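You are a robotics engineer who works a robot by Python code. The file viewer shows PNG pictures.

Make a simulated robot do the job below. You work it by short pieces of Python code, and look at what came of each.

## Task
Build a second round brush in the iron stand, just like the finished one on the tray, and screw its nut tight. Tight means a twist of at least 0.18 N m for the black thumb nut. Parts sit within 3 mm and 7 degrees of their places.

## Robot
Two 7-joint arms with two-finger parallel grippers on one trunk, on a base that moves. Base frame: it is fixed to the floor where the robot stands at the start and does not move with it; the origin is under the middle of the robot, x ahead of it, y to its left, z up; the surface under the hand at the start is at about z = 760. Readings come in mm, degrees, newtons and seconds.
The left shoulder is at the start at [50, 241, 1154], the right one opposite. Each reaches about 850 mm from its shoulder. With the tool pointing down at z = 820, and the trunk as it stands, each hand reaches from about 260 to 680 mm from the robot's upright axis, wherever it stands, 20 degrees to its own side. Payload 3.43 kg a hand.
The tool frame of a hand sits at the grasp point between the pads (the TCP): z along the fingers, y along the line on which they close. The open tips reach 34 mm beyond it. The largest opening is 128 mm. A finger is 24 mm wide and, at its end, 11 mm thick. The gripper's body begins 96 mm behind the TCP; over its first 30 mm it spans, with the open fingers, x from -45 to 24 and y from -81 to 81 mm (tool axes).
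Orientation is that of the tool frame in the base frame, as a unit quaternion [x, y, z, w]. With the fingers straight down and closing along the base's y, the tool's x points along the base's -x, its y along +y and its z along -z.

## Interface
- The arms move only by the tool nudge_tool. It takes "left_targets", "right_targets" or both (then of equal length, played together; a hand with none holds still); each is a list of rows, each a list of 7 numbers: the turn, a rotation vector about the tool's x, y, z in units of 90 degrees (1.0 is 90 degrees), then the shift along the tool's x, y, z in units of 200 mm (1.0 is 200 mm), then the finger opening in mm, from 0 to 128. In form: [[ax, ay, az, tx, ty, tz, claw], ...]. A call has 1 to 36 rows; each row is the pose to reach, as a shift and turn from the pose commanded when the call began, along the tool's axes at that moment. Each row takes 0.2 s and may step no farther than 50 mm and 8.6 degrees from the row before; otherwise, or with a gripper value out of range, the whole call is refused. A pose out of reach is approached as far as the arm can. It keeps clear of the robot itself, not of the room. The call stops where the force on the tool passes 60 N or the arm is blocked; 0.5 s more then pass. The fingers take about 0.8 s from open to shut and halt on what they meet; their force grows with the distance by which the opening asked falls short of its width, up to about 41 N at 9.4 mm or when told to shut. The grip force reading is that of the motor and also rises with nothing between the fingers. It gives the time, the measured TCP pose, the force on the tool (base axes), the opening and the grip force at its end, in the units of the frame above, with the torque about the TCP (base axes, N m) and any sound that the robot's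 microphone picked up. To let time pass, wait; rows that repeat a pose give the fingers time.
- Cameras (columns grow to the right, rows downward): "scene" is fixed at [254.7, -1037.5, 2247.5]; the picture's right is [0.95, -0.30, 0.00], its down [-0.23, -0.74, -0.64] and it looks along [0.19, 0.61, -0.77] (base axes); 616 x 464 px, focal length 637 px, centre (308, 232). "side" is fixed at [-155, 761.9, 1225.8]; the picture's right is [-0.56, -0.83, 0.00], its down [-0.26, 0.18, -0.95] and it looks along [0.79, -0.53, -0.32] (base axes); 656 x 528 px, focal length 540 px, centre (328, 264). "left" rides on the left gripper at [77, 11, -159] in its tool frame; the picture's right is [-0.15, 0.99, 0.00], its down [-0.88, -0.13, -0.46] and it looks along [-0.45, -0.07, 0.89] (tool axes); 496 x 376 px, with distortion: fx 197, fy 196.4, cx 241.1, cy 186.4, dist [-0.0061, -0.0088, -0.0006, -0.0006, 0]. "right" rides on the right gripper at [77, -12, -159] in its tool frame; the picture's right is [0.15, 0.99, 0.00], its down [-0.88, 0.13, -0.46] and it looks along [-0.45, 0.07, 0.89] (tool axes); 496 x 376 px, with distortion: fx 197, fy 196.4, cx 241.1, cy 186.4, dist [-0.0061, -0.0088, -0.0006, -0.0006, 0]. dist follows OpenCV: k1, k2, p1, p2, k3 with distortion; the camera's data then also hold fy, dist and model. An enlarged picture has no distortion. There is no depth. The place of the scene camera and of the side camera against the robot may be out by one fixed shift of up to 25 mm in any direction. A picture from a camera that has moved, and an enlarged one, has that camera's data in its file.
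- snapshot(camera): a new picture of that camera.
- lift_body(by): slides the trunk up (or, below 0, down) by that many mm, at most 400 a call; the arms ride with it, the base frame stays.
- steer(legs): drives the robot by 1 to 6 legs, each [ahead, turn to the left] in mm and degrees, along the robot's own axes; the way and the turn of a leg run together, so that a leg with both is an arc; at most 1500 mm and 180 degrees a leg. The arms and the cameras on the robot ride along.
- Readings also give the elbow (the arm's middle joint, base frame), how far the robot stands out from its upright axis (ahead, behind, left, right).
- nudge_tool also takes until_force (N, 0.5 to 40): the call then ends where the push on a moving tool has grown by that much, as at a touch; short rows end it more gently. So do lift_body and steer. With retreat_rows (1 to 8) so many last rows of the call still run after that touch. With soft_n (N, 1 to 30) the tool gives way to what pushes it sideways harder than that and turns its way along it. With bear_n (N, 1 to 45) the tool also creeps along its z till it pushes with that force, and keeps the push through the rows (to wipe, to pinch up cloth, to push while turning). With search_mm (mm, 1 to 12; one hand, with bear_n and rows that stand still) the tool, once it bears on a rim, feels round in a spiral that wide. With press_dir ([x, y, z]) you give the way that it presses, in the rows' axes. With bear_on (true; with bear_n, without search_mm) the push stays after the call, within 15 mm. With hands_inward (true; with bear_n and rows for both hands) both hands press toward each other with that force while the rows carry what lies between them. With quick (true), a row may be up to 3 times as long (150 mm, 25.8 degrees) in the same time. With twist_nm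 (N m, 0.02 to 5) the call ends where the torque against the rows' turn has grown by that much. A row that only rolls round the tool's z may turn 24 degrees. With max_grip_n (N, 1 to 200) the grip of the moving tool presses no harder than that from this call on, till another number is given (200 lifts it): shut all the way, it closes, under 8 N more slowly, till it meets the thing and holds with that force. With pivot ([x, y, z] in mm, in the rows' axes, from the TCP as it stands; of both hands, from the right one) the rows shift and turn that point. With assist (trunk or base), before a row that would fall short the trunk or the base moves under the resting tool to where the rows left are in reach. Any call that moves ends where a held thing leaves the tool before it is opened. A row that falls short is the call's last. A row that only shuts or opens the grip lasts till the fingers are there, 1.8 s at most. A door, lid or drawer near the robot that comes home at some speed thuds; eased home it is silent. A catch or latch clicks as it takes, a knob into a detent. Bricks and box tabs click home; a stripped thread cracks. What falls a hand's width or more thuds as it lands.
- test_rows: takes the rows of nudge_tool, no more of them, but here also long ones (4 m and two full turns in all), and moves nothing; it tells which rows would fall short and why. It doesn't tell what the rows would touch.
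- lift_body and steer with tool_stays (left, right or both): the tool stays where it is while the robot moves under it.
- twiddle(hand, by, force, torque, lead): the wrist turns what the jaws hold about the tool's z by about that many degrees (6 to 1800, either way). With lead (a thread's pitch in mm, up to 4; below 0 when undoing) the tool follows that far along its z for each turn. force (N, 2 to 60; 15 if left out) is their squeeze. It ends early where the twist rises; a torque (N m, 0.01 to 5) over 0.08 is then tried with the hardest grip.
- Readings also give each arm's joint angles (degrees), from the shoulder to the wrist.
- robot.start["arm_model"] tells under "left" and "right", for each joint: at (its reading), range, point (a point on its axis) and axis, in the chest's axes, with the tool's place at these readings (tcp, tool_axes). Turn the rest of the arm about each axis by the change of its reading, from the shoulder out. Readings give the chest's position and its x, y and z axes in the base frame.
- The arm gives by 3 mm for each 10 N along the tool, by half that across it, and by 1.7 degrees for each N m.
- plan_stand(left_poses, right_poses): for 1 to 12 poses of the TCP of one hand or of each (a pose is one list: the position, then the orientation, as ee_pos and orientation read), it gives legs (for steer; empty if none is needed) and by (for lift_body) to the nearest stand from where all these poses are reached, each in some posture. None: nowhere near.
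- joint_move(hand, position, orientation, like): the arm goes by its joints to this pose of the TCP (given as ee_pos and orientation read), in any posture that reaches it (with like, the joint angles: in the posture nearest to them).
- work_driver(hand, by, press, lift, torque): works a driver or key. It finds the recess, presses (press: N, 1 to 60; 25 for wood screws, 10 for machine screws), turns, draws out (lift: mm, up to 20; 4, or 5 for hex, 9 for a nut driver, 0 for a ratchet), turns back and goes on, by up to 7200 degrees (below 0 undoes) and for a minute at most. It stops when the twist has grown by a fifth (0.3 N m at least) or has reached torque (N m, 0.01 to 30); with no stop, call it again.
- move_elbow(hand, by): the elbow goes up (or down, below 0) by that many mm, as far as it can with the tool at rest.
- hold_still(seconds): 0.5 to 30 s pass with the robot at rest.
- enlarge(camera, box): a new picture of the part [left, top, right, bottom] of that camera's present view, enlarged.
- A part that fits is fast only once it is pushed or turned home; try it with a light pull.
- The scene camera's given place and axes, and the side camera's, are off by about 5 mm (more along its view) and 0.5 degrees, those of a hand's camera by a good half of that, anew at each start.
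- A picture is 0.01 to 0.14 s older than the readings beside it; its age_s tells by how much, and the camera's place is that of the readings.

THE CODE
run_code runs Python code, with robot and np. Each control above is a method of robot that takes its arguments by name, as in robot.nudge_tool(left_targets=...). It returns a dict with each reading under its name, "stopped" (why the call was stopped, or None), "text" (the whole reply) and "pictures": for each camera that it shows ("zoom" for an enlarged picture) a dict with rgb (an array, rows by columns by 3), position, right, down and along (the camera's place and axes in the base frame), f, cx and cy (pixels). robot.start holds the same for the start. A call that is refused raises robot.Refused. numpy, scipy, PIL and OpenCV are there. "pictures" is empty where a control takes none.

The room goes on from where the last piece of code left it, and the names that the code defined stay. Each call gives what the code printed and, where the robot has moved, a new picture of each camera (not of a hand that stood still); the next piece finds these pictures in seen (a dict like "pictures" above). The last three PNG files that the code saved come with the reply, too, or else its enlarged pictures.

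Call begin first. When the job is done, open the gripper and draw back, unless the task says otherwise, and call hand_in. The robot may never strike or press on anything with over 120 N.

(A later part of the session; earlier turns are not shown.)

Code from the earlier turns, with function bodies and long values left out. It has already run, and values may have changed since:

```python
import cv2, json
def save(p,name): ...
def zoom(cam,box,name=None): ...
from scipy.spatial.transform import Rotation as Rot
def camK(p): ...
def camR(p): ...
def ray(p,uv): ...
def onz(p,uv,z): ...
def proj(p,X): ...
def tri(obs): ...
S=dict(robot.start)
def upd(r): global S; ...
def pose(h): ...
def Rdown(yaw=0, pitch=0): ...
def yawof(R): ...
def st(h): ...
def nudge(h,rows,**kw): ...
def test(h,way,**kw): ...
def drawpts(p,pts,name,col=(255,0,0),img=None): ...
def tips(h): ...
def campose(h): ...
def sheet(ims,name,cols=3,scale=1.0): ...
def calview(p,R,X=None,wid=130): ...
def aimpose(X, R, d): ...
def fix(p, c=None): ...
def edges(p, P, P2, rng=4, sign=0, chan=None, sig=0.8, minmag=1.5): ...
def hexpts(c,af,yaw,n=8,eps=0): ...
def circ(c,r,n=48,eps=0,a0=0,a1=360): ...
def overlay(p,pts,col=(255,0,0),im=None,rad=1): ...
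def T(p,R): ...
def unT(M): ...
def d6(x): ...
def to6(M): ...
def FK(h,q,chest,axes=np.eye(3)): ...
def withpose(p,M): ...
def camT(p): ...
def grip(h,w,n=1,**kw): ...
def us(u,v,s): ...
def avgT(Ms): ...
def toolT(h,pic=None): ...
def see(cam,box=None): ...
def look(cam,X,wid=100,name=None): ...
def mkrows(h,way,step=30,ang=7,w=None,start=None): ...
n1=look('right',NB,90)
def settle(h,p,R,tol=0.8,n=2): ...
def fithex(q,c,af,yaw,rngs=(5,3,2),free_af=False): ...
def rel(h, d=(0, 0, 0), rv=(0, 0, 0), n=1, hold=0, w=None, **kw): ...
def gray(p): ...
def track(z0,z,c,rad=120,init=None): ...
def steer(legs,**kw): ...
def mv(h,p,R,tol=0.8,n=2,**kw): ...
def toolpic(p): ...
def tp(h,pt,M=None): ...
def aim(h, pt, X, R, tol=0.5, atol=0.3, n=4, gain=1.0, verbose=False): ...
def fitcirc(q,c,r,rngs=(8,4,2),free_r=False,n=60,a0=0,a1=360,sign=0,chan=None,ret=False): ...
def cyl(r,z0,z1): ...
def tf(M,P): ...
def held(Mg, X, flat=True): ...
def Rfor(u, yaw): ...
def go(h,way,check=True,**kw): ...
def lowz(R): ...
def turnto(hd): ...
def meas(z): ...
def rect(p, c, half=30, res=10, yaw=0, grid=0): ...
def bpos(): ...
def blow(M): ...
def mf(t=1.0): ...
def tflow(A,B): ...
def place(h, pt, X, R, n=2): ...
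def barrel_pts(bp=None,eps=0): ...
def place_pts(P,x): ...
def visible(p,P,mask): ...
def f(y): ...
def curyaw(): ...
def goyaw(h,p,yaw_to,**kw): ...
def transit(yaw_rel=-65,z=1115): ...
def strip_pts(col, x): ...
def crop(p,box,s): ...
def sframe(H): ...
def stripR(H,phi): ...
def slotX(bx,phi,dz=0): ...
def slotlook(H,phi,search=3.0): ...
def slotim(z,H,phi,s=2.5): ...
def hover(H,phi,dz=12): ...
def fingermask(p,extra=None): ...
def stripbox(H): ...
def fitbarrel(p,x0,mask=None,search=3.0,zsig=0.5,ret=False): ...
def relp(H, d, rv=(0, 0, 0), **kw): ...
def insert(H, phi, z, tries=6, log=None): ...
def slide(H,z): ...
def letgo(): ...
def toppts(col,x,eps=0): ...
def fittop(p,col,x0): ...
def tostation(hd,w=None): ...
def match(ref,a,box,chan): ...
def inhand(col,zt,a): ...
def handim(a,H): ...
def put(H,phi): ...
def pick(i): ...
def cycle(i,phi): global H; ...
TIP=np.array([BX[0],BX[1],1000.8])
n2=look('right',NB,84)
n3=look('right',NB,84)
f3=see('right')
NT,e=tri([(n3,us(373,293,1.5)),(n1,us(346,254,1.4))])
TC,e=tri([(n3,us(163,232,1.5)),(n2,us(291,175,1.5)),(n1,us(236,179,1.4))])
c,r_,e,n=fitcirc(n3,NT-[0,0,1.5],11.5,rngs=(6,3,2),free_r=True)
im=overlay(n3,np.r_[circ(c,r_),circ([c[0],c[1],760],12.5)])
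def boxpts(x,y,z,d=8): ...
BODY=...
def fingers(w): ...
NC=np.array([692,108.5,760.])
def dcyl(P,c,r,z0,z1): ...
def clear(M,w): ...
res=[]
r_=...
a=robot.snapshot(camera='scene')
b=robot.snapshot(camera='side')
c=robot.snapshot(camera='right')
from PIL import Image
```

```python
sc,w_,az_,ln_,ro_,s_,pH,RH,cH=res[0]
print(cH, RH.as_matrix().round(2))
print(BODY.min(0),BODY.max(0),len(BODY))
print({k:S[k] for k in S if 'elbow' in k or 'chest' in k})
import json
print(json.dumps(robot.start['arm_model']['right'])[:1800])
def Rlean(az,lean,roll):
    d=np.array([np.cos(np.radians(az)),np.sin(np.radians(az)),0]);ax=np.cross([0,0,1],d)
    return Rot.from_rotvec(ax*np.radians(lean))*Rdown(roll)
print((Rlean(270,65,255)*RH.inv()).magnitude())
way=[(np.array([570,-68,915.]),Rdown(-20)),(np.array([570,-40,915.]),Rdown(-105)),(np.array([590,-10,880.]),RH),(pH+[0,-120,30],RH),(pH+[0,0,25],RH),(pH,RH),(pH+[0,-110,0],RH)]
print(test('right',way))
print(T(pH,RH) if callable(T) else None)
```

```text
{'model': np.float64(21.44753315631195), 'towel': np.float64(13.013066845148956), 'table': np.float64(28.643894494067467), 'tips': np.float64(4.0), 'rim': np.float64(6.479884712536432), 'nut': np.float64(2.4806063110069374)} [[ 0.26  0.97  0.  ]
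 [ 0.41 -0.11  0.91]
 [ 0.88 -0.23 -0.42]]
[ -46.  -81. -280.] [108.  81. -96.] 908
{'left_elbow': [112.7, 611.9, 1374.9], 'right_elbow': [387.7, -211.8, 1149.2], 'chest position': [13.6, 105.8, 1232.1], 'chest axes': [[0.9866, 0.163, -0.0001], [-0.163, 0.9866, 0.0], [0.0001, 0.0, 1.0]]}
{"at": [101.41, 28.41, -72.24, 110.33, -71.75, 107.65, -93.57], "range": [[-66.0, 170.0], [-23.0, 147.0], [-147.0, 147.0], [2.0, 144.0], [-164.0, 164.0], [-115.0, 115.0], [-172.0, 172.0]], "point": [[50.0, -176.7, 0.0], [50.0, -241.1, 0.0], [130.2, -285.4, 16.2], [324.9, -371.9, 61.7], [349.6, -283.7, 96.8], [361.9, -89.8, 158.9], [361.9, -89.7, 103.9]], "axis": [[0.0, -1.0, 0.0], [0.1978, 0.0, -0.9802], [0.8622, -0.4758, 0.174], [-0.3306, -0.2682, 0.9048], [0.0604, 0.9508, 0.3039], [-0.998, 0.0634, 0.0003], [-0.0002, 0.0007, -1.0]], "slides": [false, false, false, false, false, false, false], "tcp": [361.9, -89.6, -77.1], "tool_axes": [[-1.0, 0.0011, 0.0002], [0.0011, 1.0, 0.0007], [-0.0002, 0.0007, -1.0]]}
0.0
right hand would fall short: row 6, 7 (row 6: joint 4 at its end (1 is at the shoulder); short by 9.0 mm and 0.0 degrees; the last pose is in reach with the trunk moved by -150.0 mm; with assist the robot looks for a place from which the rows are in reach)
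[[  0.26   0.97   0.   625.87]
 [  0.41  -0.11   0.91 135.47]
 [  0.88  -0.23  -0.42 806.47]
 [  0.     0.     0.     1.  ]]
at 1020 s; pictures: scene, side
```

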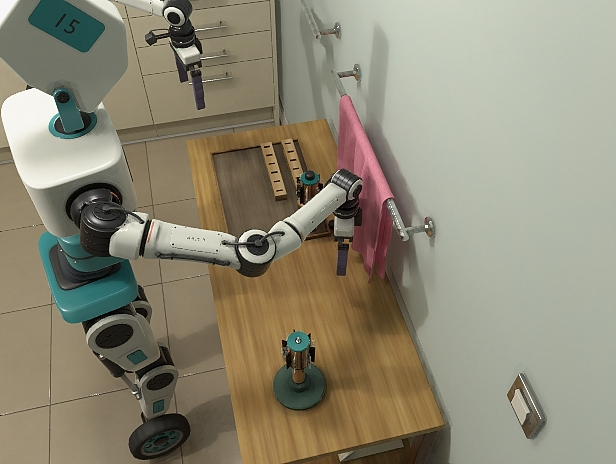

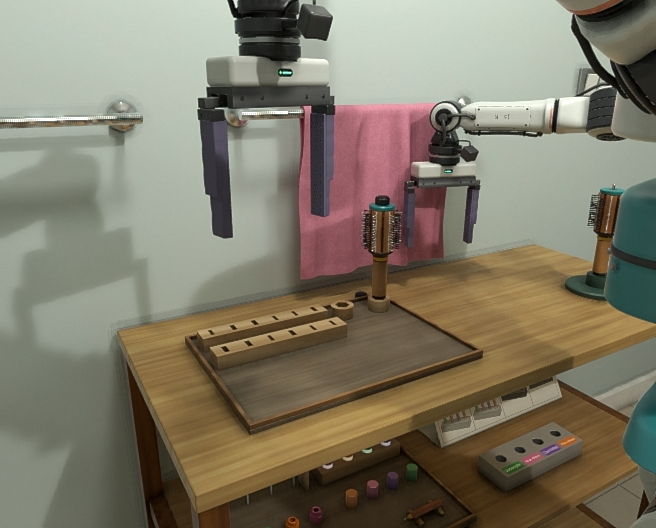

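```python
go('right',[(np.array([570,-80,915.]),Rdown(-20))],step=25)
go('right',[(np.array([550,-70,915.]),Rdown(-105))],step=25,ang=8)
st('right')
r=upd(robot.lift_body(by=-110,tool_stays='right'));print(r['text'])
st('right');st('left')
way=[(np.array([590,-10,880.]),RH),(pH+[0,-120,30],RH),(pH+[0,0,25],RH),(pH,RH),(pH+[0,-110,0],RH)]
print(test('right',way))
```

```text
right t1024 [549.7 -71.9 913.9] yaw -105.4 z [0.0, 0.003, -1.0] w 127.9 g 0.0 F [-0.2, 0.0, -0.5] T [-0.01, 0.02, 0.01] stop None
t: 1025.9
left_ee_pos: [376.6, 482.2, 970.2]
left_orientation: [-0.083, 0.997, 0.0, 0.0]
left_force: [-0.9, 0.1, 0.7]
left_ft_torque: [0.02, -0.03, -0.02]
left_width: 127.9
left_grip_force: 0.0
left_joint angles: [-37.2, 126.5, 38.2, 109.5, 115.6, -76.5, 39.4]
left_elbow: [112.4, 612.2, 1266.7]
right_ee_pos: [549.2, -70.3, 911.4]
right_orientation: [0.793, 0.609, 0.0, -0.002]
right_force: [0.7, -0.1, -0.2]
right_ft_torque: [0.01, 0.03, 0.02]
right_width: 127.9
right_grip_force: 0.0
right_joint angles: [71.5, 43.8, -58.7, 92.5, -102.9, 108.3, -22.6]
right_elbow: [359.6, -285.9, 1058.4]
trunk travel left (down, up): [-294.0, 107.0]
robot x, y, heading: [11.5, 107.4, 9.5]
stands out: [578.0, 280.0, 557.0, 517.0]
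chest position: [14.3, 106.4, 1123.0]
chest axes: [[0.9866, 0.163, 0.0], [-0.163, 0.9866, 0.0], [0.0, 0.0, 1.0]]
right t1026 [549.2 -70.3 911.4] yaw -105.0 z [-0.002, 0.003, -1.0] w 127.9 g 0.0 F [0.7, -0.1, -0.2] T [0.01, 0.03, 0.02] stop None
left t1026 [376.6 482.2 970.2] yaw 9.5 z [0.0, 0.0, -1.0] w 127.9 g 0.0 F [-0.9, 0.1, 0.7] T [0.02, -0.03, -0.02] stop None
every row is in reach
at 1026 s; pictures: scene, right, left, side
```

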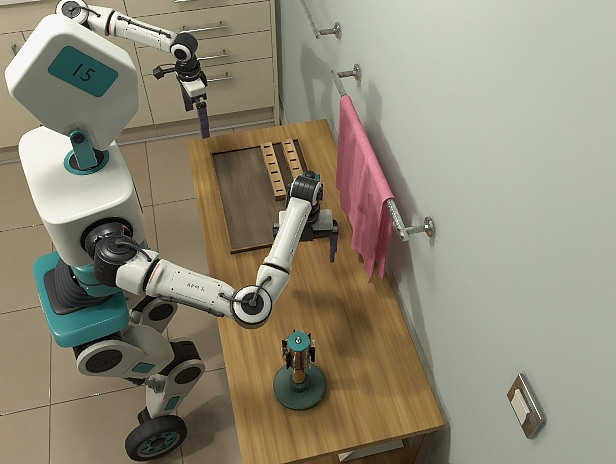

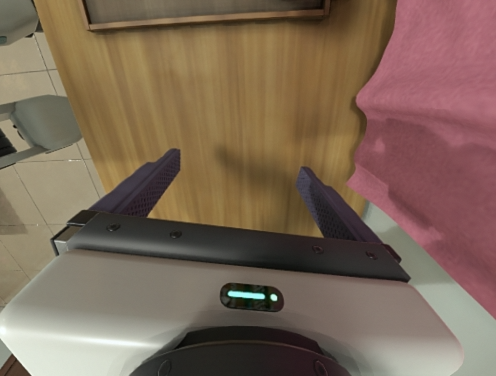

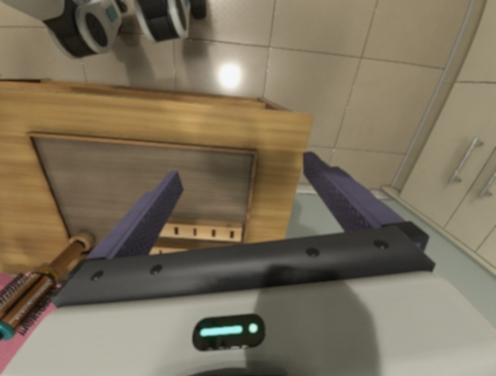

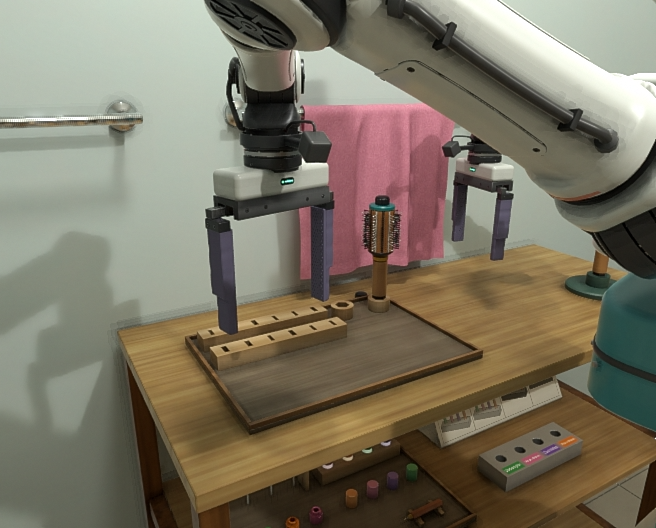

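```python
def armclear():
    e=np.array(S['right_elbow']);p,R=pose('right');wr=p-R.apply([0,0,236])
    sh=np.array(S['chest position'])+np.array(S['chest axes']).T@np.array([50,-241,0])
    pts=np.r_[np.linspace(sh,e,30),np.linspace(e,wr,30)]
    d=dcyl(pts,(443.3,-357.5),38,760,1001)
    print('elbow',e,'wrist',wr.round(0),'axis dist to new brush',d.min().round(0),'J',np.round(S['right_joint angles']))
r=upd(robot.move_elbow(hand='right',by=100));armclear()
for f,p in [(25,[565,-45,905.]),(45,[585,-20,890.]),(65,[605,0,870.])]:
    go('right',[(np.array(p),Rlean(270,f,255))],step=20,ang=5);st('right');armclear()
    if S['stopped']: break
```

```text
elbow [ 354.2 -301.1 1152.4] wrist [ 551.  -71. 1148.] axis dist to new brush 165.0 J [100.  48. -99.  92. -83.  88. -22.]
right t1030 [563.1 -44.  907.7] yaw -104.0 z [0.001, 0.418, -0.908] w 127.9 g 0.1 F [-0.1, 0.3, -0.6] T [0.0, 0.02, -0.01] stop None
elbow [ 333.1 -335.7 1121.8] wrist [ 563. -143. 1122.] axis dist to new brush 131.0 J [ 91.  56. -90.  90. -71.  74. -34.]
right t1031 [585.9 -20.9 890.7] yaw -100.3 z [-0.0, 0.706, -0.708] w 127.9 g 0.1 F [0.1, 0.4, 0.5] T [0.0, 0.0, 0.0] stop None
elbow [ 327.  -336.6 1080.6] wrist [ 586. -188. 1058.] axis dist to new brush 82.0 J [ 78.  56. -83.  81. -55.  64. -53.]
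right t1032 [604.5   0.2 867.9] yaw -96.3 z [-0.002, 0.909, -0.418] w 127.9 g 0.1 F [-0.2, 0.2, -0.8] T [0.05, -0.01, -0.01] stop None
elbow [ 329.1 -318.1 1026.7] wrist [ 605. -214.  966.] axis dist to new brush 40.0 J [ 63.  51. -73.  67. -36.  64. -75.]
at 1032 s; pictures: scene, right, side
```

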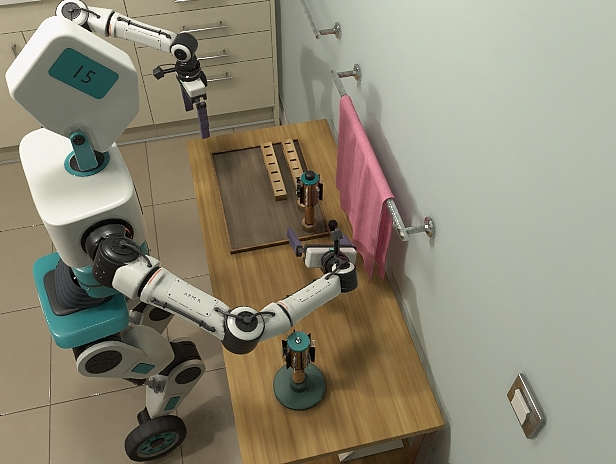

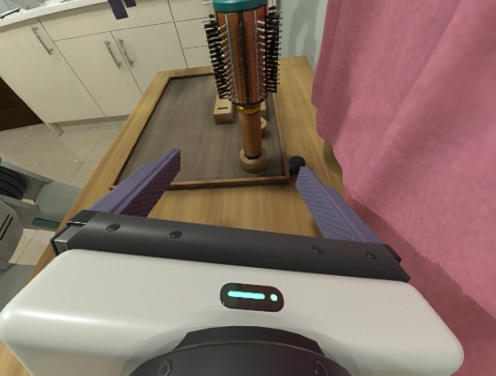

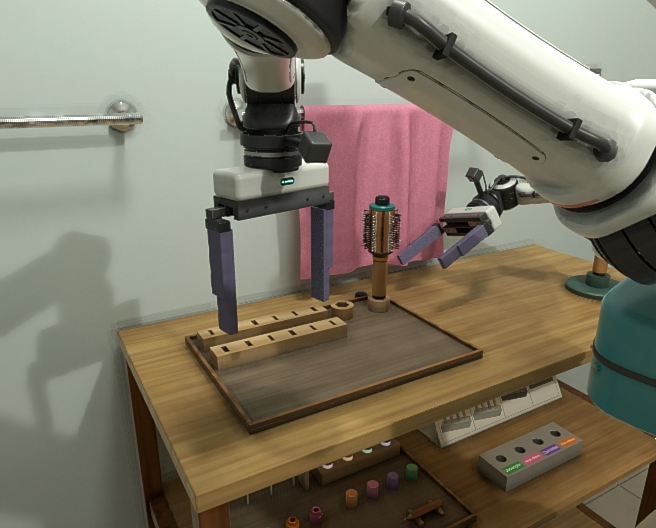

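```python
r=upd(robot.move_elbow(hand='right',by=150));armclear();st('right')
z1=look('scene',(443.3,-357.5,900),130)
q=overlay if False else None
pts=np.r_[circ((443.3,-357.5,985),26) if False else np.zeros((0,3))]
def mark(p,X,col=(255,0,0),r=3):
    im=np.ascontiguousarray(p['rgb']).copy()
    for u,v in proj(p,np.array(X,float)): cv2.circle(im,(int(round(u)),int(round(v))),r,col,-1)
    q=dict(p);q['rgb']=im;return q
def ring(c,r,n=24): 
    a=np.linspace(0,2*np.pi,n,endpoint=False);return np.c_[c[0]+r*np.cos(a),c[1]+r*np.sin(a),np.full(n,c[2])]
save(mark(z1,np.r_[[TIP],ring((443.3,-357.5,985),26)],r=2),'a.png')
z2=look('right',(692,108.5,768),110)
save(mark(z2,np.r_[ring((692,108.5,760),13.5),ring((692,108.5,771),13.5),[[692,108.5,775.5]]],r=1),'b.png')
```

```text
elbow [ 371.9 -279.6 1147.3] wrist [ 605. -214.  967.] axis dist to new brush 99.0 J [ 100.   41. -145.   67.   23.   60. -107.]
right t1034 [604.4   0.5 868.2] yaw -96.3 z [-0.002, 0.909, -0.418] w 127.9 g 0.1 F [0.3, 0.6, 0.5] T [0.01, 0.02, 0.01] stop None
at 1034 s; pictures: scene, side, a.png, b.png
```

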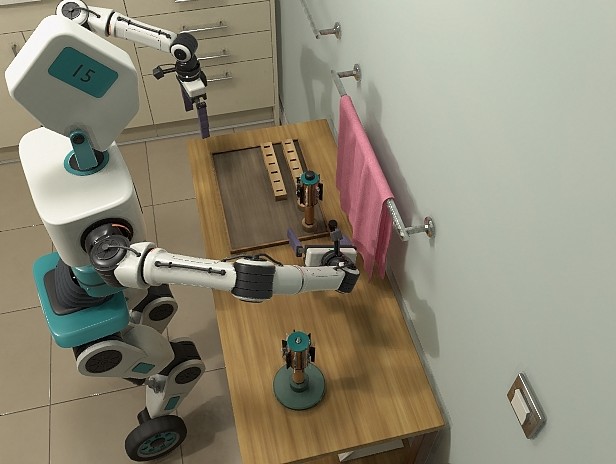

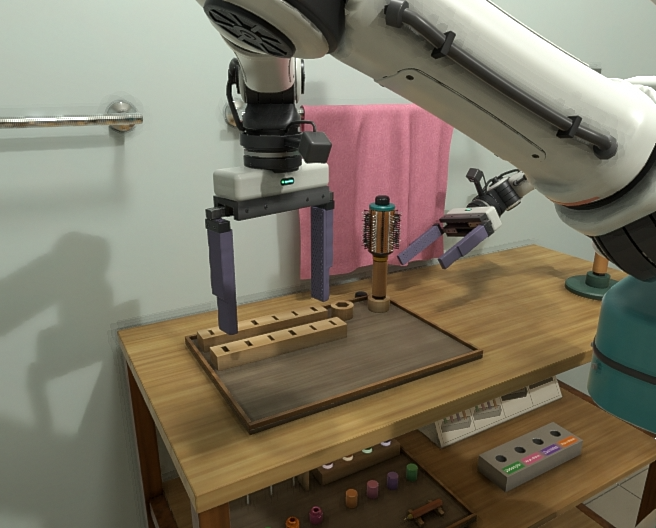

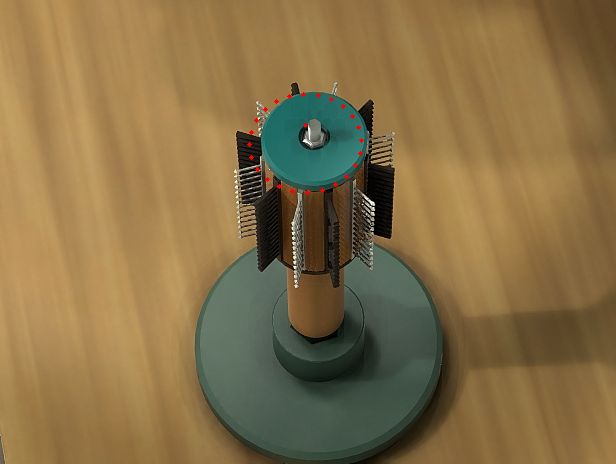

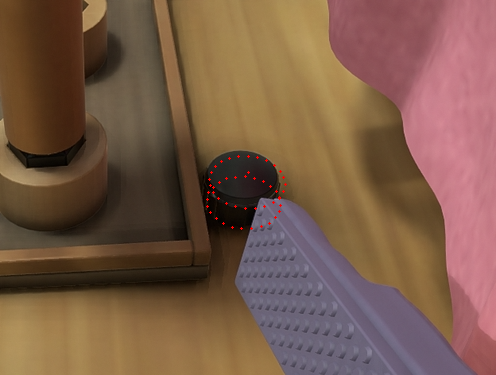

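```python
for d in [(-4,-95,32),(-1,-50,24)]:
    go('right',[(pH+d,RH)],step=12,until_force=5);st('right');armclear();print(clear(toolT('right'),128))
    if S['stopped']: break
z2=look('right',(680,108.5,768),200);save(z2,'b.png')
z1=look('side',(660,108.5,800),160);save(z1,'a.png')
```

```text
right t1037 [620.7  40.2 840.3] yaw -96.5 z [-0.002, 0.905, -0.425] w 127.9 g 0.0 F [0.7, 0.0, -1.2] T [0.0, -0.02, 0.02] stop None
elbow [ 388.7 -251.3 1111. ] wrist [ 621. -173.  941.] axis dist to new brush 110.0 J [  92.   37. -136.   60.   19.   58. -103.]
{'model': np.float64(42.64613010817753), 'towel': np.float64(12.696845721290856), 'table': np.float64(62.41112742843086), 'tips': np.float64(37.38024809924332), 'rim': np.float64(21.380248099243317), 'nut': np.float64(43.20603817999921)}
right t1040 [625.4  86.6 829.5] yaw -96.5 z [0.0, 0.906, -0.423] w 127.9 g 0.1 F [-0.2, 0.2, -0.2] T [0.01, 0.0, -0.01] stop None
elbow [ 392.3 -230.4 1092.5] wrist [ 625. -127.  929.] axis dist to new brush 125.0 J [  88.   32. -130.   57.   15.   54. -100.]
{'model': np.float64(31.648759654656406), 'towel': np.float64(10.09625999436787), 'table': np.float64(51.43111089706963), 'tips': np.float64(26.670676571142053), 'rim': np.float64(13.250956995648494), 'nut': np.float64(10.670676571142053)}
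at 1040 s; pictures: scene, right, side, b.png, a.png
```

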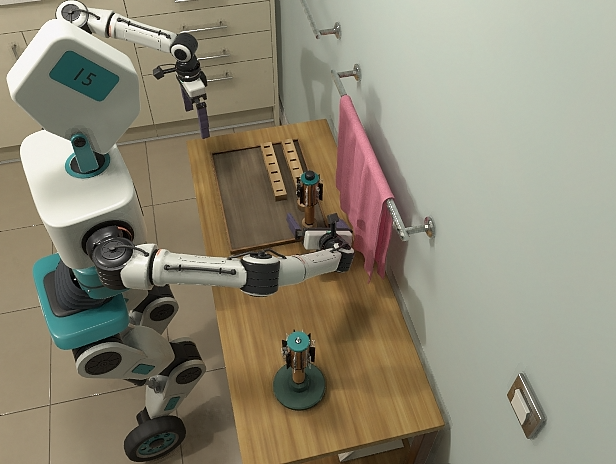

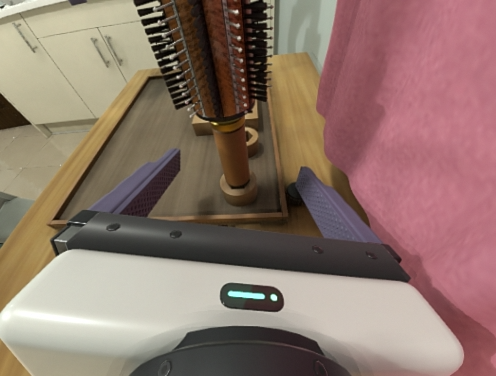

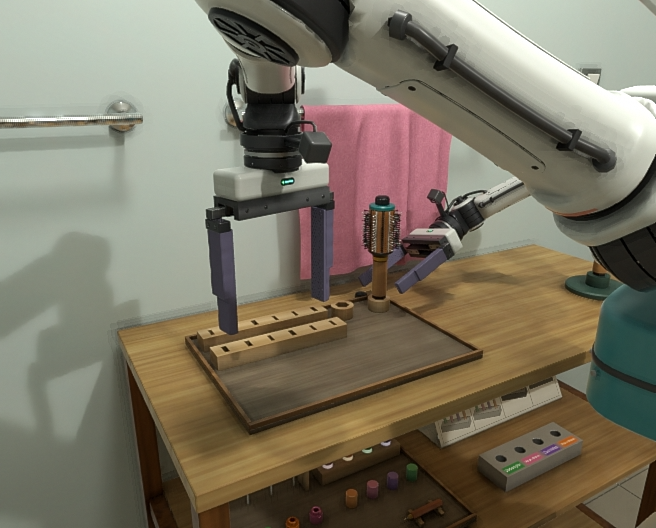

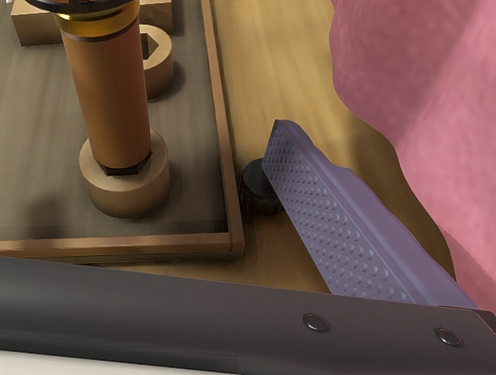

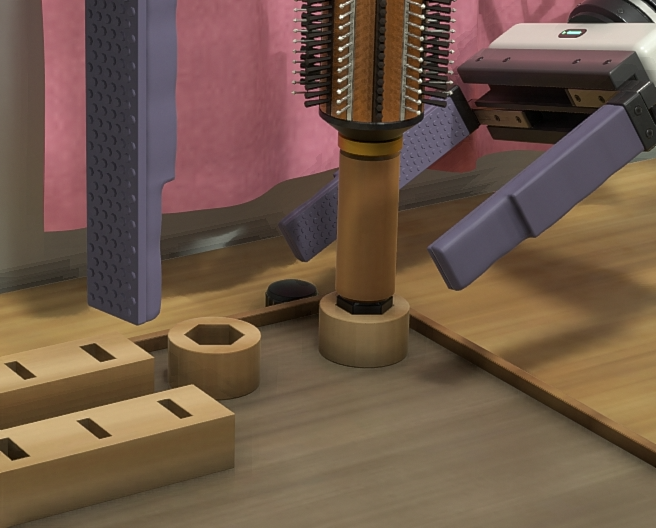

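```python
for d in [(-1,-20,11),(-1,-3,5)]:
    print(clear(T(pH+d,RH),128))
    go('right',[(pH+d,RH)],step=5,until_force=4);st('right');armclear()
    if S['stopped']: break
print(clear(toolT('right'),128))
z2=look('right',(680,108.5,768),200);save(z2,'b.png')
z1=look('side',(660,108.5,800),160);save(z1,'a.png')
```

```text
{'model': np.float64(30.995860559140667), 'towel': np.float64(12.813066845149024), 'table': np.float64(39.64389449406747), 'tips': np.float64(15.0), 'rim': np.float64(6.599884712536436), 'nut': np.float64(4.74760835967345)}
right t1042 [625.6 114.5 818.3] yaw -96.6 z [0.003, 0.907, -0.421] w 127.9 g 0.0 F [-0.4, 0.1, -0.7] T [0.0, -0.01, 0.01] stop None
elbow [ 395.  -218.7 1072.8] wrist [ 625. -100.  918.] axis dist to new brush 128.0 J [  85.   30. -124.   57.   11.   51.  -98.]
{'model': np.float64(23.478093682922708), 'towel': np.float64(13.833066845149006), 'table': np.float64(33.64389449406747), 'tips': np.float64(9.0), 'rim': np.float64(5.647884712536438), 'nut': np.float64(5.727041718286471)}
right t1044 [625.8 132.  812. ] yaw -96.6 z [0.003, 0.907, -0.421] w 127.9 g 0.1 F [-0.2, -0.3, 0.8] T [0.0, 0.0, -0.03] stop None
elbow [ 399.9 -204.9 1062.9] wrist [625. -82. 911.] axis dist to new brush 135.0 J [  84.   28. -123.   55.   11.   50.  -97.]
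{'model': np.float64(24.360137433455947), 'towel': np.float64(12.898279231296897), 'table': np.float64(33.54452243334174), 'tips': np.float64(9.082814607748674), 'rim': np.float64(6.8526654814238555), 'nut': np.float64(5.43034726014626)}
at 1043 s; pictures: scene, right, side, b.png, a.png
```

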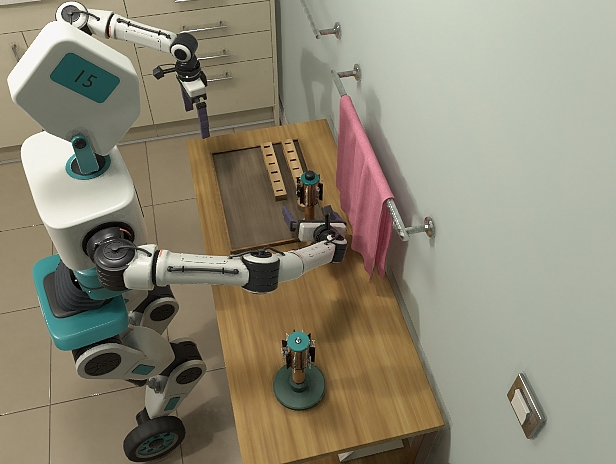

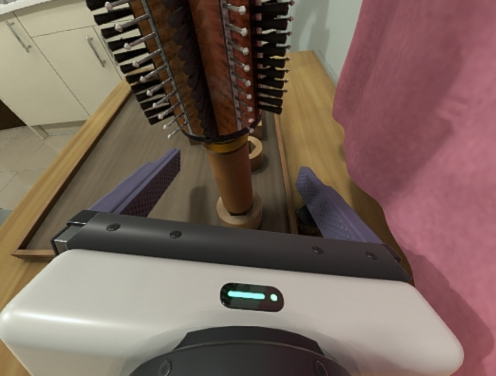

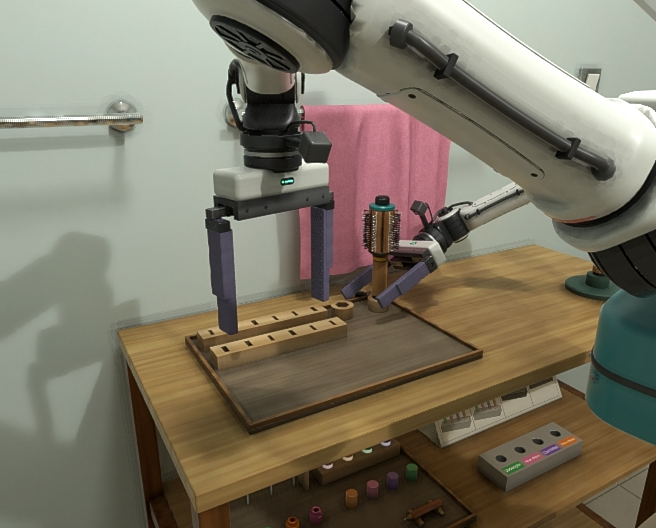

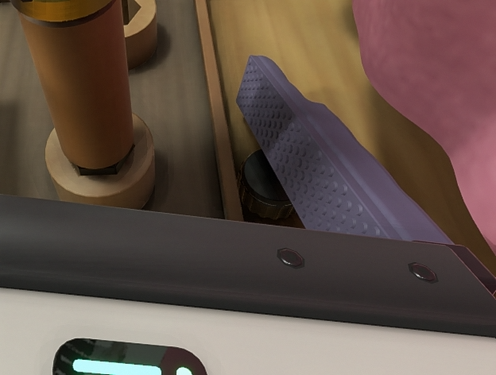

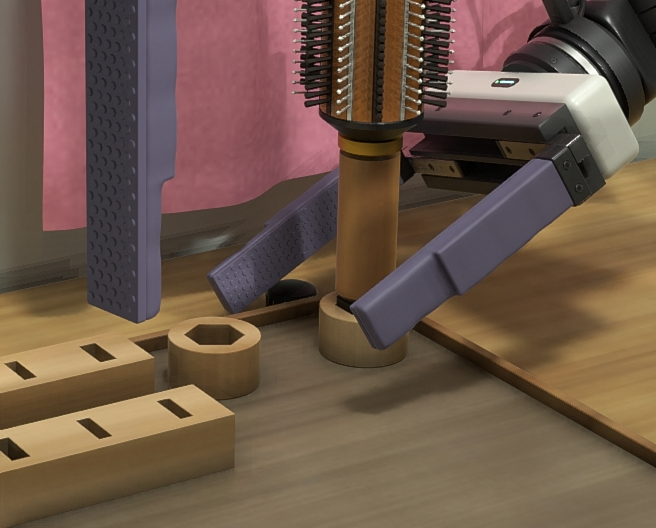

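```python
rel('right',(-1,0,-5),n=3,until_force=4);st('right');print(clear(toolT('right'),128))
ims=[]
for k in range(3):
    rel('right',(0,-15,0),n=8,until_force=5);st('right')
    ims+= [look('right',tp('right',[0,64,0]) if False else tf(toolT('right'),np.array([[0,64,0.]]))[0],120),look('side',(680,90,780),90)]
    if S['stopped']: break
sheet(ims,'a.png',2,0.8);armclear()
```

```text
right t1044 [624.1 134.  807.4] yaw -96.5 z [0.002, 0.907, -0.422] w 127.9 g 0.1 F [0.2, -0.5, 0.2] T [0.01, -0.01, -0.02] stop None
{'model': np.float64(23.325775298246985), 'towel': np.float64(14.291110946107551), 'table': np.float64(29.73394862893383), 'tips': np.float64(5.3016634276355035), 'rim': np.float64(5.450166051391989), 'nut': np.float64(2.1479753985528474)}
right t1046 [624.1 120.2 807.9] yaw -96.6 z [0.003, 0.907, -0.421] w 127.9 g 0.1 F [0.1, 0.4, 0.4] T [0.02, 0.0, 0.03] stop None
right t1048 [622.8 101.6 806.7] yaw -96.4 z [0.001, 0.907, -0.421] w 127.9 g 0.1 F [0.3, 1.5, 1.8] T [0.02, -0.11, 0.01] stop None
right t1050 [622.8  87.4 806.9] yaw -96.4 z [0.001, 0.907, -0.421] w 127.9 g 0.1 F [1.0, 0.7, 1.2] T [-0.01, -0.1, 0.03] stop None
elbow [ 390.7 -234.  1063.4] wrist [ 623. -127.  906.] axis dist to new brush 110.0 J [  83.   33. -122.   56.    9.   53.  -99.]
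at 1050 s; pictures: scene, right, side, a.png
```

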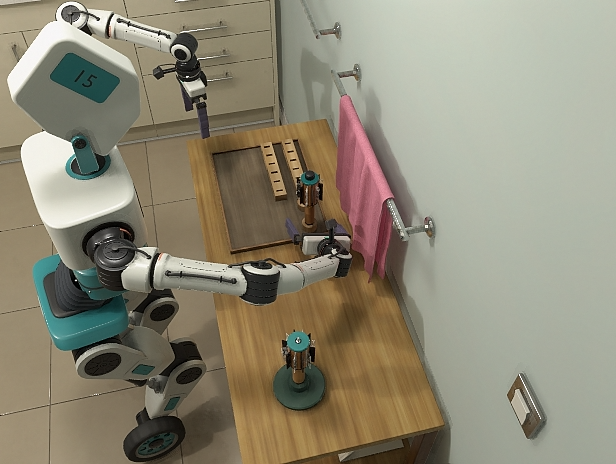

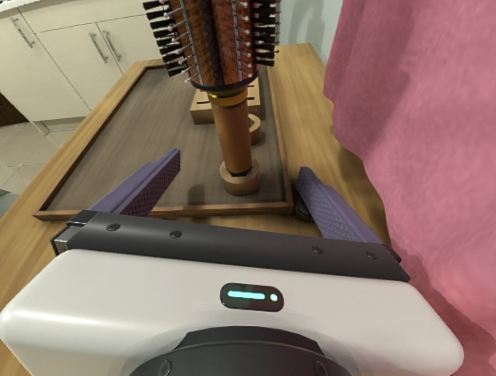

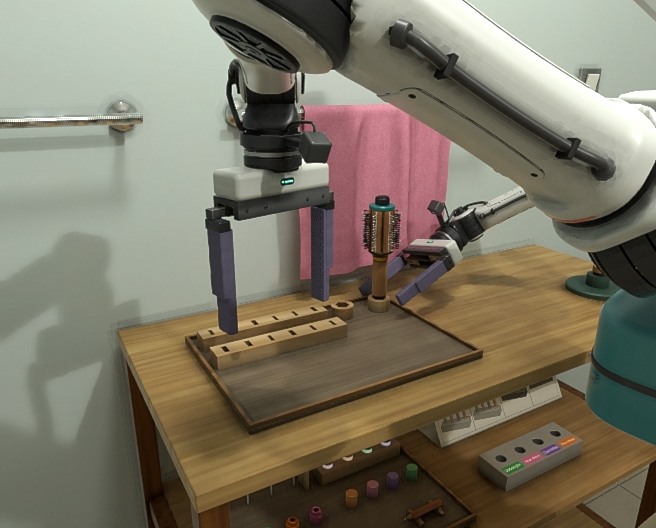

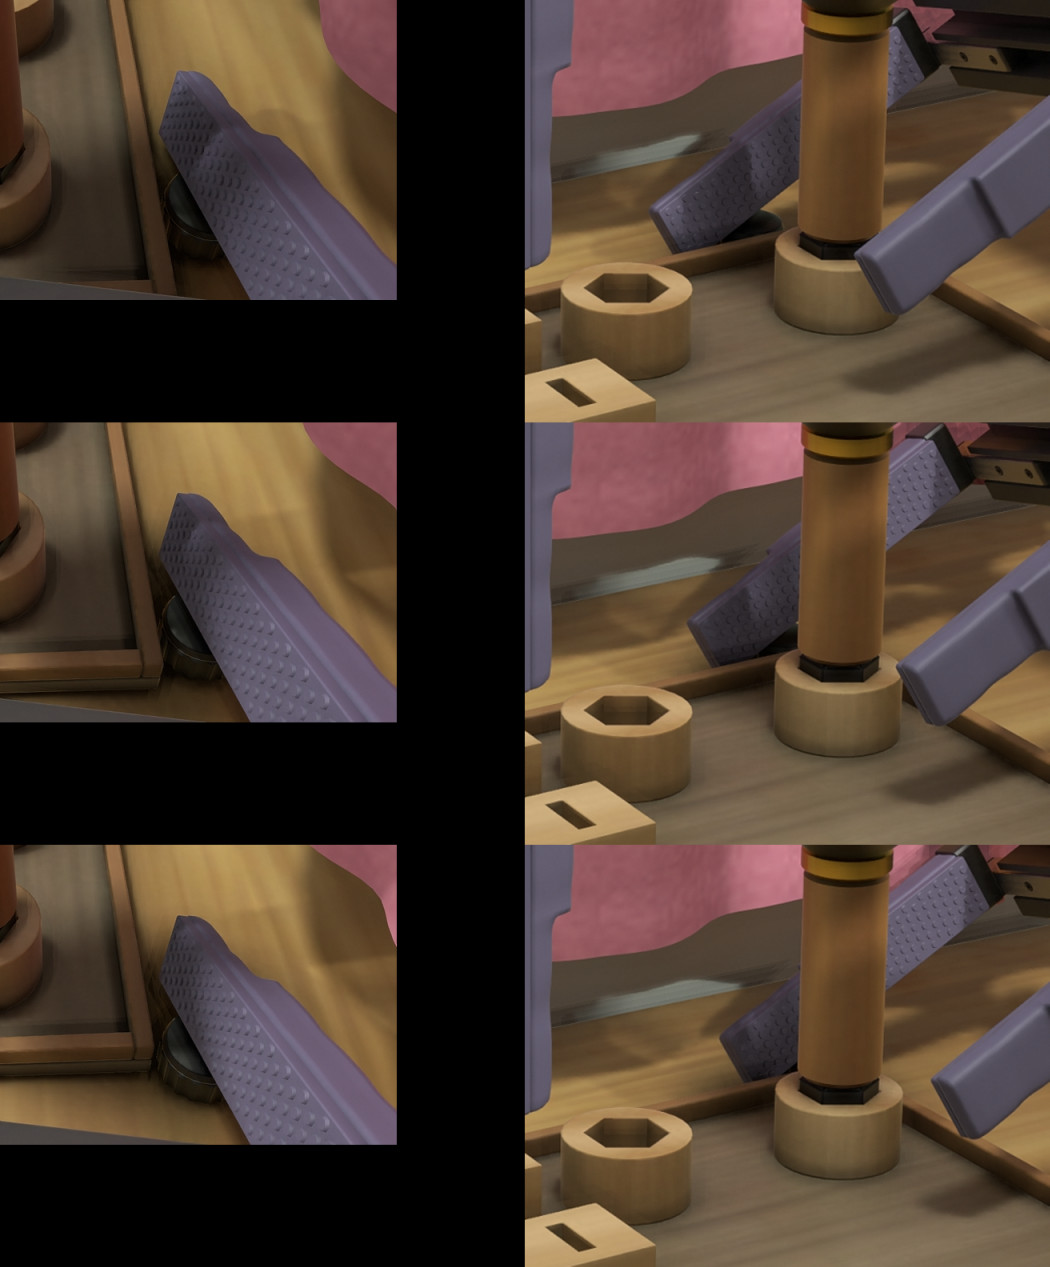

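```python
ims=[]
for d in [(-1,-24,0),(-3,-24,0),(-10,-20,0)]:
    rel('right',d,n=10,until_force=5);st('right');armclear()
    ims+= [look('right',tf(toolT('right'),np.array([[0,64,0.]]))[0],120)]
    if S['stopped']: break
sheet(ims,'a.png',3,0.8)
```

```text
right t1052 [623.6  63.1 807. ] yaw -96.5 z [0.003, 0.908, -0.42] w 127.9 g 0.1 F [0.0, 0.2, 0.0] T [0.04, -0.07, -0.02] stop None
elbow [ 383.3 -245.9 1066.9] wrist [ 623. -151.  906.] axis dist to new brush 99.0 J [  83.   36. -122.   56.    8.   56.  -99.]
right t1055 [620.1  39.8 806.8] yaw -96.6 z [0.005, 0.907, -0.422] w 127.9 g 0.0 F [0.6, 0.1, 2.3] T [0.02, -0.17, 0.04] stop None
elbow [ 380.5 -258.9 1071.6] wrist [ 619. -174.  906.] axis dist to new brush 87.0 J [  84.   38. -124.   57.    9.   57. -101.]
right t1057 [609.7  19.2 806.5] yaw -96.4 z [0.002, 0.907, -0.421] w 127.9 g 0.0 F [1.3, 0.8, 3.4] T [0.03, -0.21, 0.04] stop None
elbow [ 371.3 -277.  1072.8] wrist [ 609. -195.  906.] axis dist to new brush 70.0 J [  84.   42. -124.   60.    8.   58. -102.]
at 1057 s; pictures: scene, right, side, a.png
```

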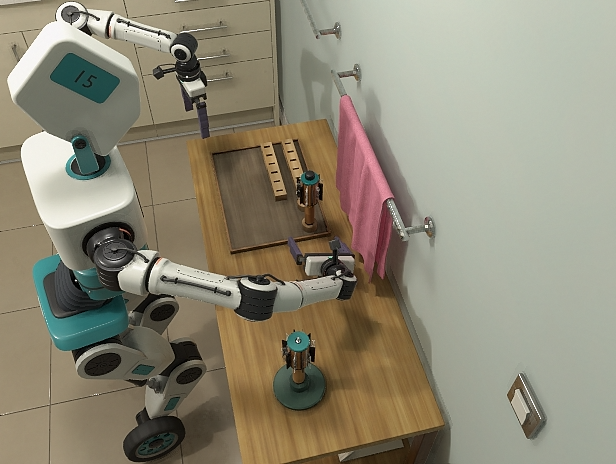

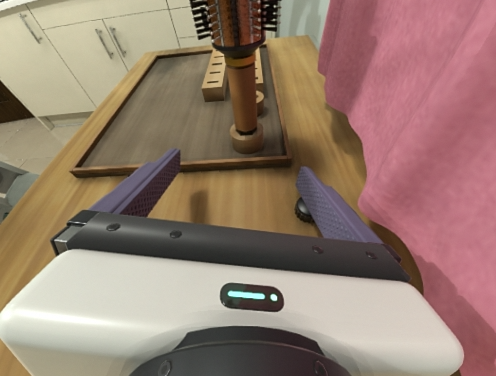

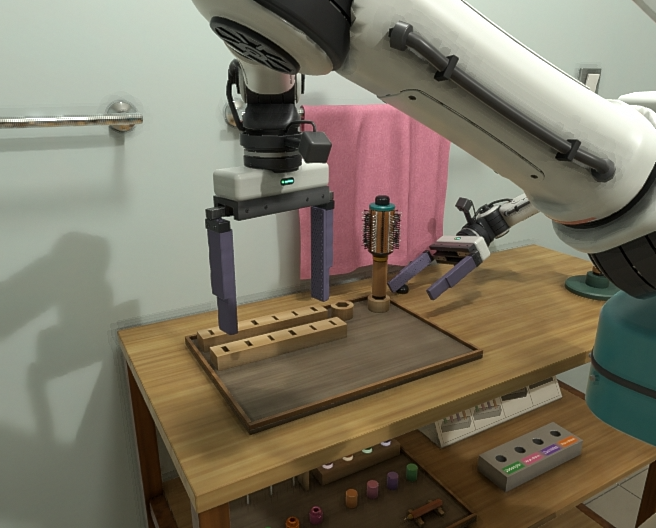

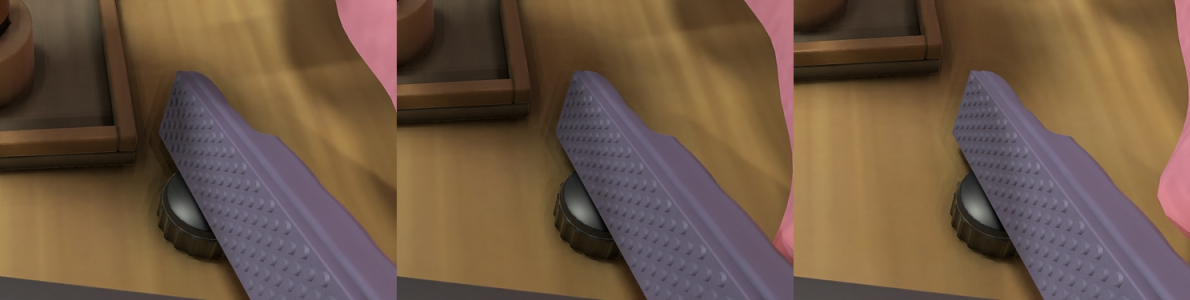

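```python
rel('right',(0,3,25),n=5);st('right')
zA=look('right',(677,2,768),120)
rel('right',(-5,0,40),n=3);armclear()
r=upd(robot.lift_body(by=70,tool_stays='right'));st('right');armclear()
go('right',[(np.array([585,-5,885.]),Rlean(270,40,255))],step=20,ang=5);st('right');armclear()
zB=look('right',(677,2,768),120)
go('right',[(np.array([560,-40,890.]),Rlean(250,20,290))],step=20,ang=6);st('right');armclear()
sheet([mark(zA,ring((677,2,760),13.5),r=1),mark(zB,ring((677,2,760),13.5),r=1)],'a.png',2)
```

```text
right t1059 [610.7  21.8 832.7] yaw -96.5 z [0.002, 0.907, -0.422] w 127.9 g 0.1 F [-0.4, -0.1, 0.5] T [0.05, 0.0, 0.01] stop None
elbow [ 361.9 -298.9 1108.7] wrist [ 605. -192.  971.] axis dist to new brush 83.0 J [  93.   47. -123.   69.    2.   55.  -93.]
right t1062 [606.2  23.7 873.2] yaw -96.4 z [-0.001, 0.907, -0.422] w 127.9 g 0.1 F [-0.1, 0.8, 1.1] T [0.0, 0.02, 0.03] stop None
elbow [ 369.1 -280.4 1135.9] wrist [ 607. -190.  973.] axis dist to new brush 104.0 J [  83.   42. -122.   61.    6.   57. -101.]
right t1064 [585.1  -6.2 886.2] yaw -102.0 z [0.01, 0.643, -0.765] w 127.9 g 0.2 F [-0.4, -1.2, 0.0] T [0.01, -0.03, 0.02] stop None
elbow [ 356.9 -301.  1205.5] wrist [ 583. -158. 1067.] axis dist to new brush 164.0 J [ 102.   46. -130.   80.  -28.   45.  -68.]
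right t1066 [557.  -39.6 888.7] yaw -71.3 z [0.109, 0.32, -0.941] w 127.9 g 0.0 F [0.6, 0.8, -0.5] T [-0.02, 0.03, 0.0] stop None
elbow [ 339.2 -318.2 1218.8] wrist [ 531. -115. 1111.] axis dist to new brush 193.0 J [ 107.   51. -124.   97.  -73.   50.  -64.]
at 1066 s; pictures: scene, right, left, side, a.png
```

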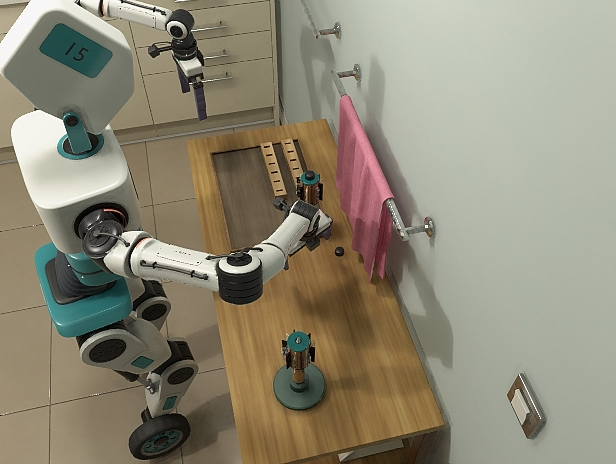

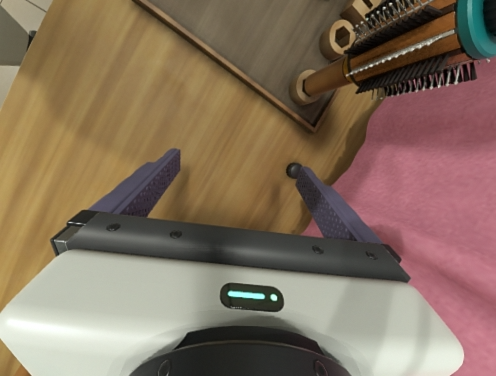

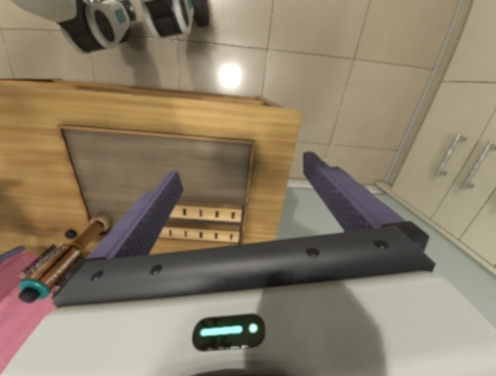

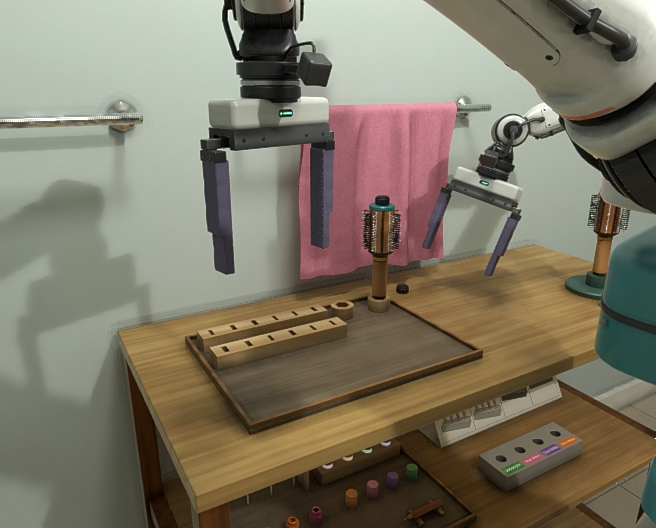

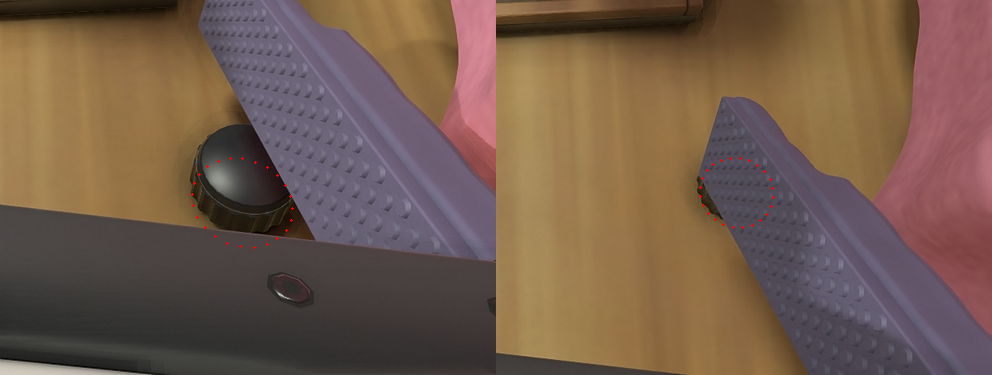

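```python
NC=np.array([676.,6.])
def nutpose(N,yaw,lean,up=0,ahead=3,zlow=762.0):
    R=Rdown(yaw,lean);d=np.array([np.cos(np.radians(yaw)),np.sin(np.radians(yaw)),0])
    apex=np.r_[N[:2],zlow+up]-ahead*d
    return apex-R.apply([12,0,34]),R
for yaw in (20,30,40):
    for lean in (20,28,35):
        p,R=nutpose(NC,yaw,lean);c=clear(T(p,R),50);print(yaw,lean,p.round(1),{k:round(float(v)) for k,v in c.items()})
p,R=nutpose(NC,30,28,up=30)
way=[(np.array([560,-50,890.]),Rdown(-10,10)),(np.array([600,-40,860.]),Rdown(30,28)),(p,R)]
print(test('right',way+[nutpose(NC,30,28)]))
```

```text
20 20 [672.8   4.9 798.1] {'model': 5, 'towel': 8, 'table': 120, 'tips': 2, 'rim': 25, 'nut': 12}
20 28 [668.1   3.1 797.7] {'model': 5, 'towel': 15, 'table': 111, 'tips': 2, 'rim': 26, 'nut': 12}
20 35 [664.1   1.7 796.7] {'model': 8, 'towel': 17, 'table': 94, 'tips': 2, 'rim': 26, 'nut': 12}
30 20 [673.1   4.3 798.1] {'model': 5, 'towel': -3, 'table': 120, 'tips': 2, 'rim': 25, 'nut': 12}
30 28 [668.8   1.8 797.7] {'model': 11, 'towel': 12, 'table': 111, 'tips': 2, 'rim': 26, 'nut': 12}
30 35 [665.   -0.3 796.7] {'model': 21, 'towel': 13, 'table': 94, 'tips': 2, 'rim': 26, 'nut': 12}
40 20 [673.4   3.8 798.1] {'model': 9, 'towel': -14, 'table': 120, 'tips': 2, 'rim': 26, 'nut': 12}
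40 28 [669.6   0.6 797.7] {'model': 21, 'towel': 1, 'table': 111, 'tips': 2, 'rim': 27, 'nut': 12}
40 35 [666.3  -2.1 796.7] {'model': 35, 'towel': 9, 'table': 94, 'tips': 2, 'rim': 28, 'nut': 12}
every row is in reach
at 1066 s; pictures: scene, side
```

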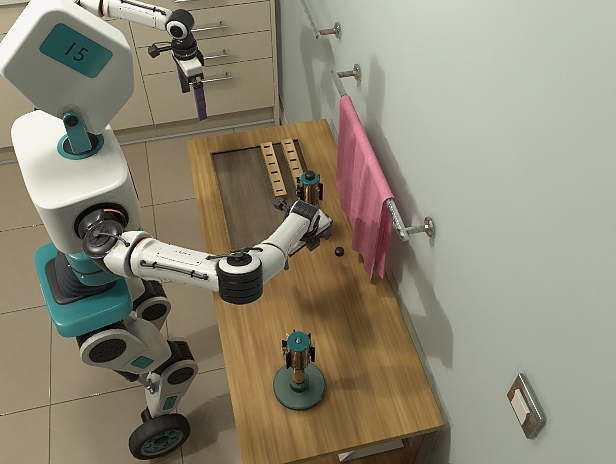

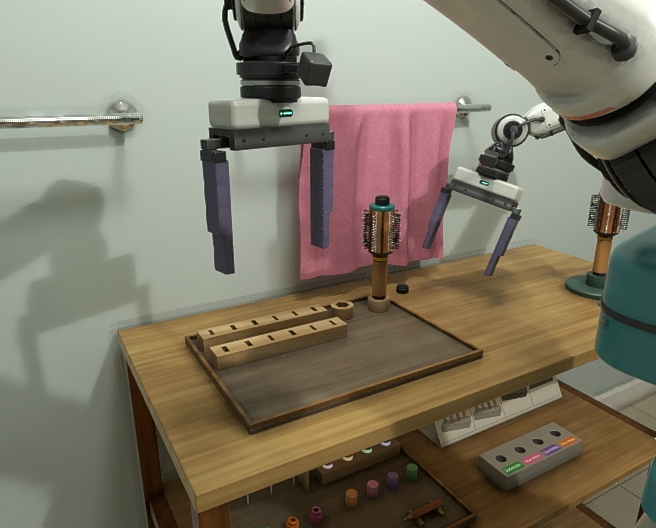

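```python
p,R=nutpose(NC,32,40,ahead=1.5);print(clear(T(p,R),50))
d=np.array([np.cos(np.radians(32)),np.sin(np.radians(32)),0])
print(test('right',[(np.array([560,-50,890.]),Rdown(-10,15)),(np.array([600,-45,860.]),R),(p,R)]))
go('right',[(np.array([560,-55,890.]),Rdown(-10,15))],step=25,ang=7,w=60);armclear()
go('right',[(np.array([600,-45,850.]),R)],step=25,ang=7,w=60);armclear()
zA=look('right',np.r_[NC,768],80)
go('right',[(p-25*d+[0,0,18],R)],step=15,w=60);st('right');armclear();print(clear(toolT('right'),60))
zB=look('right',np.r_[NC,768],80)
sheet([mark(z,np.r_[ring(np.r_[NC,760],13.5),ring(np.r_[NC,770],13.5)],r=1) for z in (zA,zB)],'a.png',2,1.3)
```

```text
{'model': np.float64(31.35915065511537), 'towel': np.float64(11.668637312003511), 'table': np.float64(77.41434478838926), 'tips': np.float64(2.0), 'rim': np.float64(26.522546450697405), 'nut': np.float64(11.532475552148473)}
every row is in reach
elbow [ 363.2 -281.3 1238.4] wrist [ 502.  -45. 1120.] axis dist to new brush 232.0 J [ 109.   42. -125.  103.  -96.   62.  -99.]
elbow [ 325.9 -341.3 1179.1] wrist [ 473. -124. 1030.] axis dist to new brush 140.0 J [  96.   57. -124.  107. -134.   29. -124.]
right t1072 [642.5 -17.4 813.1] yaw 32.1 z [0.543, 0.342, -0.767] w 60.6 g 0.0 F [-0.1, -0.4, 0.3] T [0.02, 0.04, 0.01] stop None
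elbow [ 359.6 -299.3 1158. ] wrist [514. -98. 994.] axis dist to new brush 137.0 J [  89.   46. -122.   93. -133.   25. -123.]
{'model': np.float64(54.76905326606112), 'towel': np.float64(29.358026394951025), 'table': np.float64(94.4072789208841), 'tips': np.float64(18.755925676051334), 'rim': np.float64(38.10690122605095), 'nut': np.float64(22.921038290580274)}
at 1072 s; pictures: scene, right, side, a.png
```

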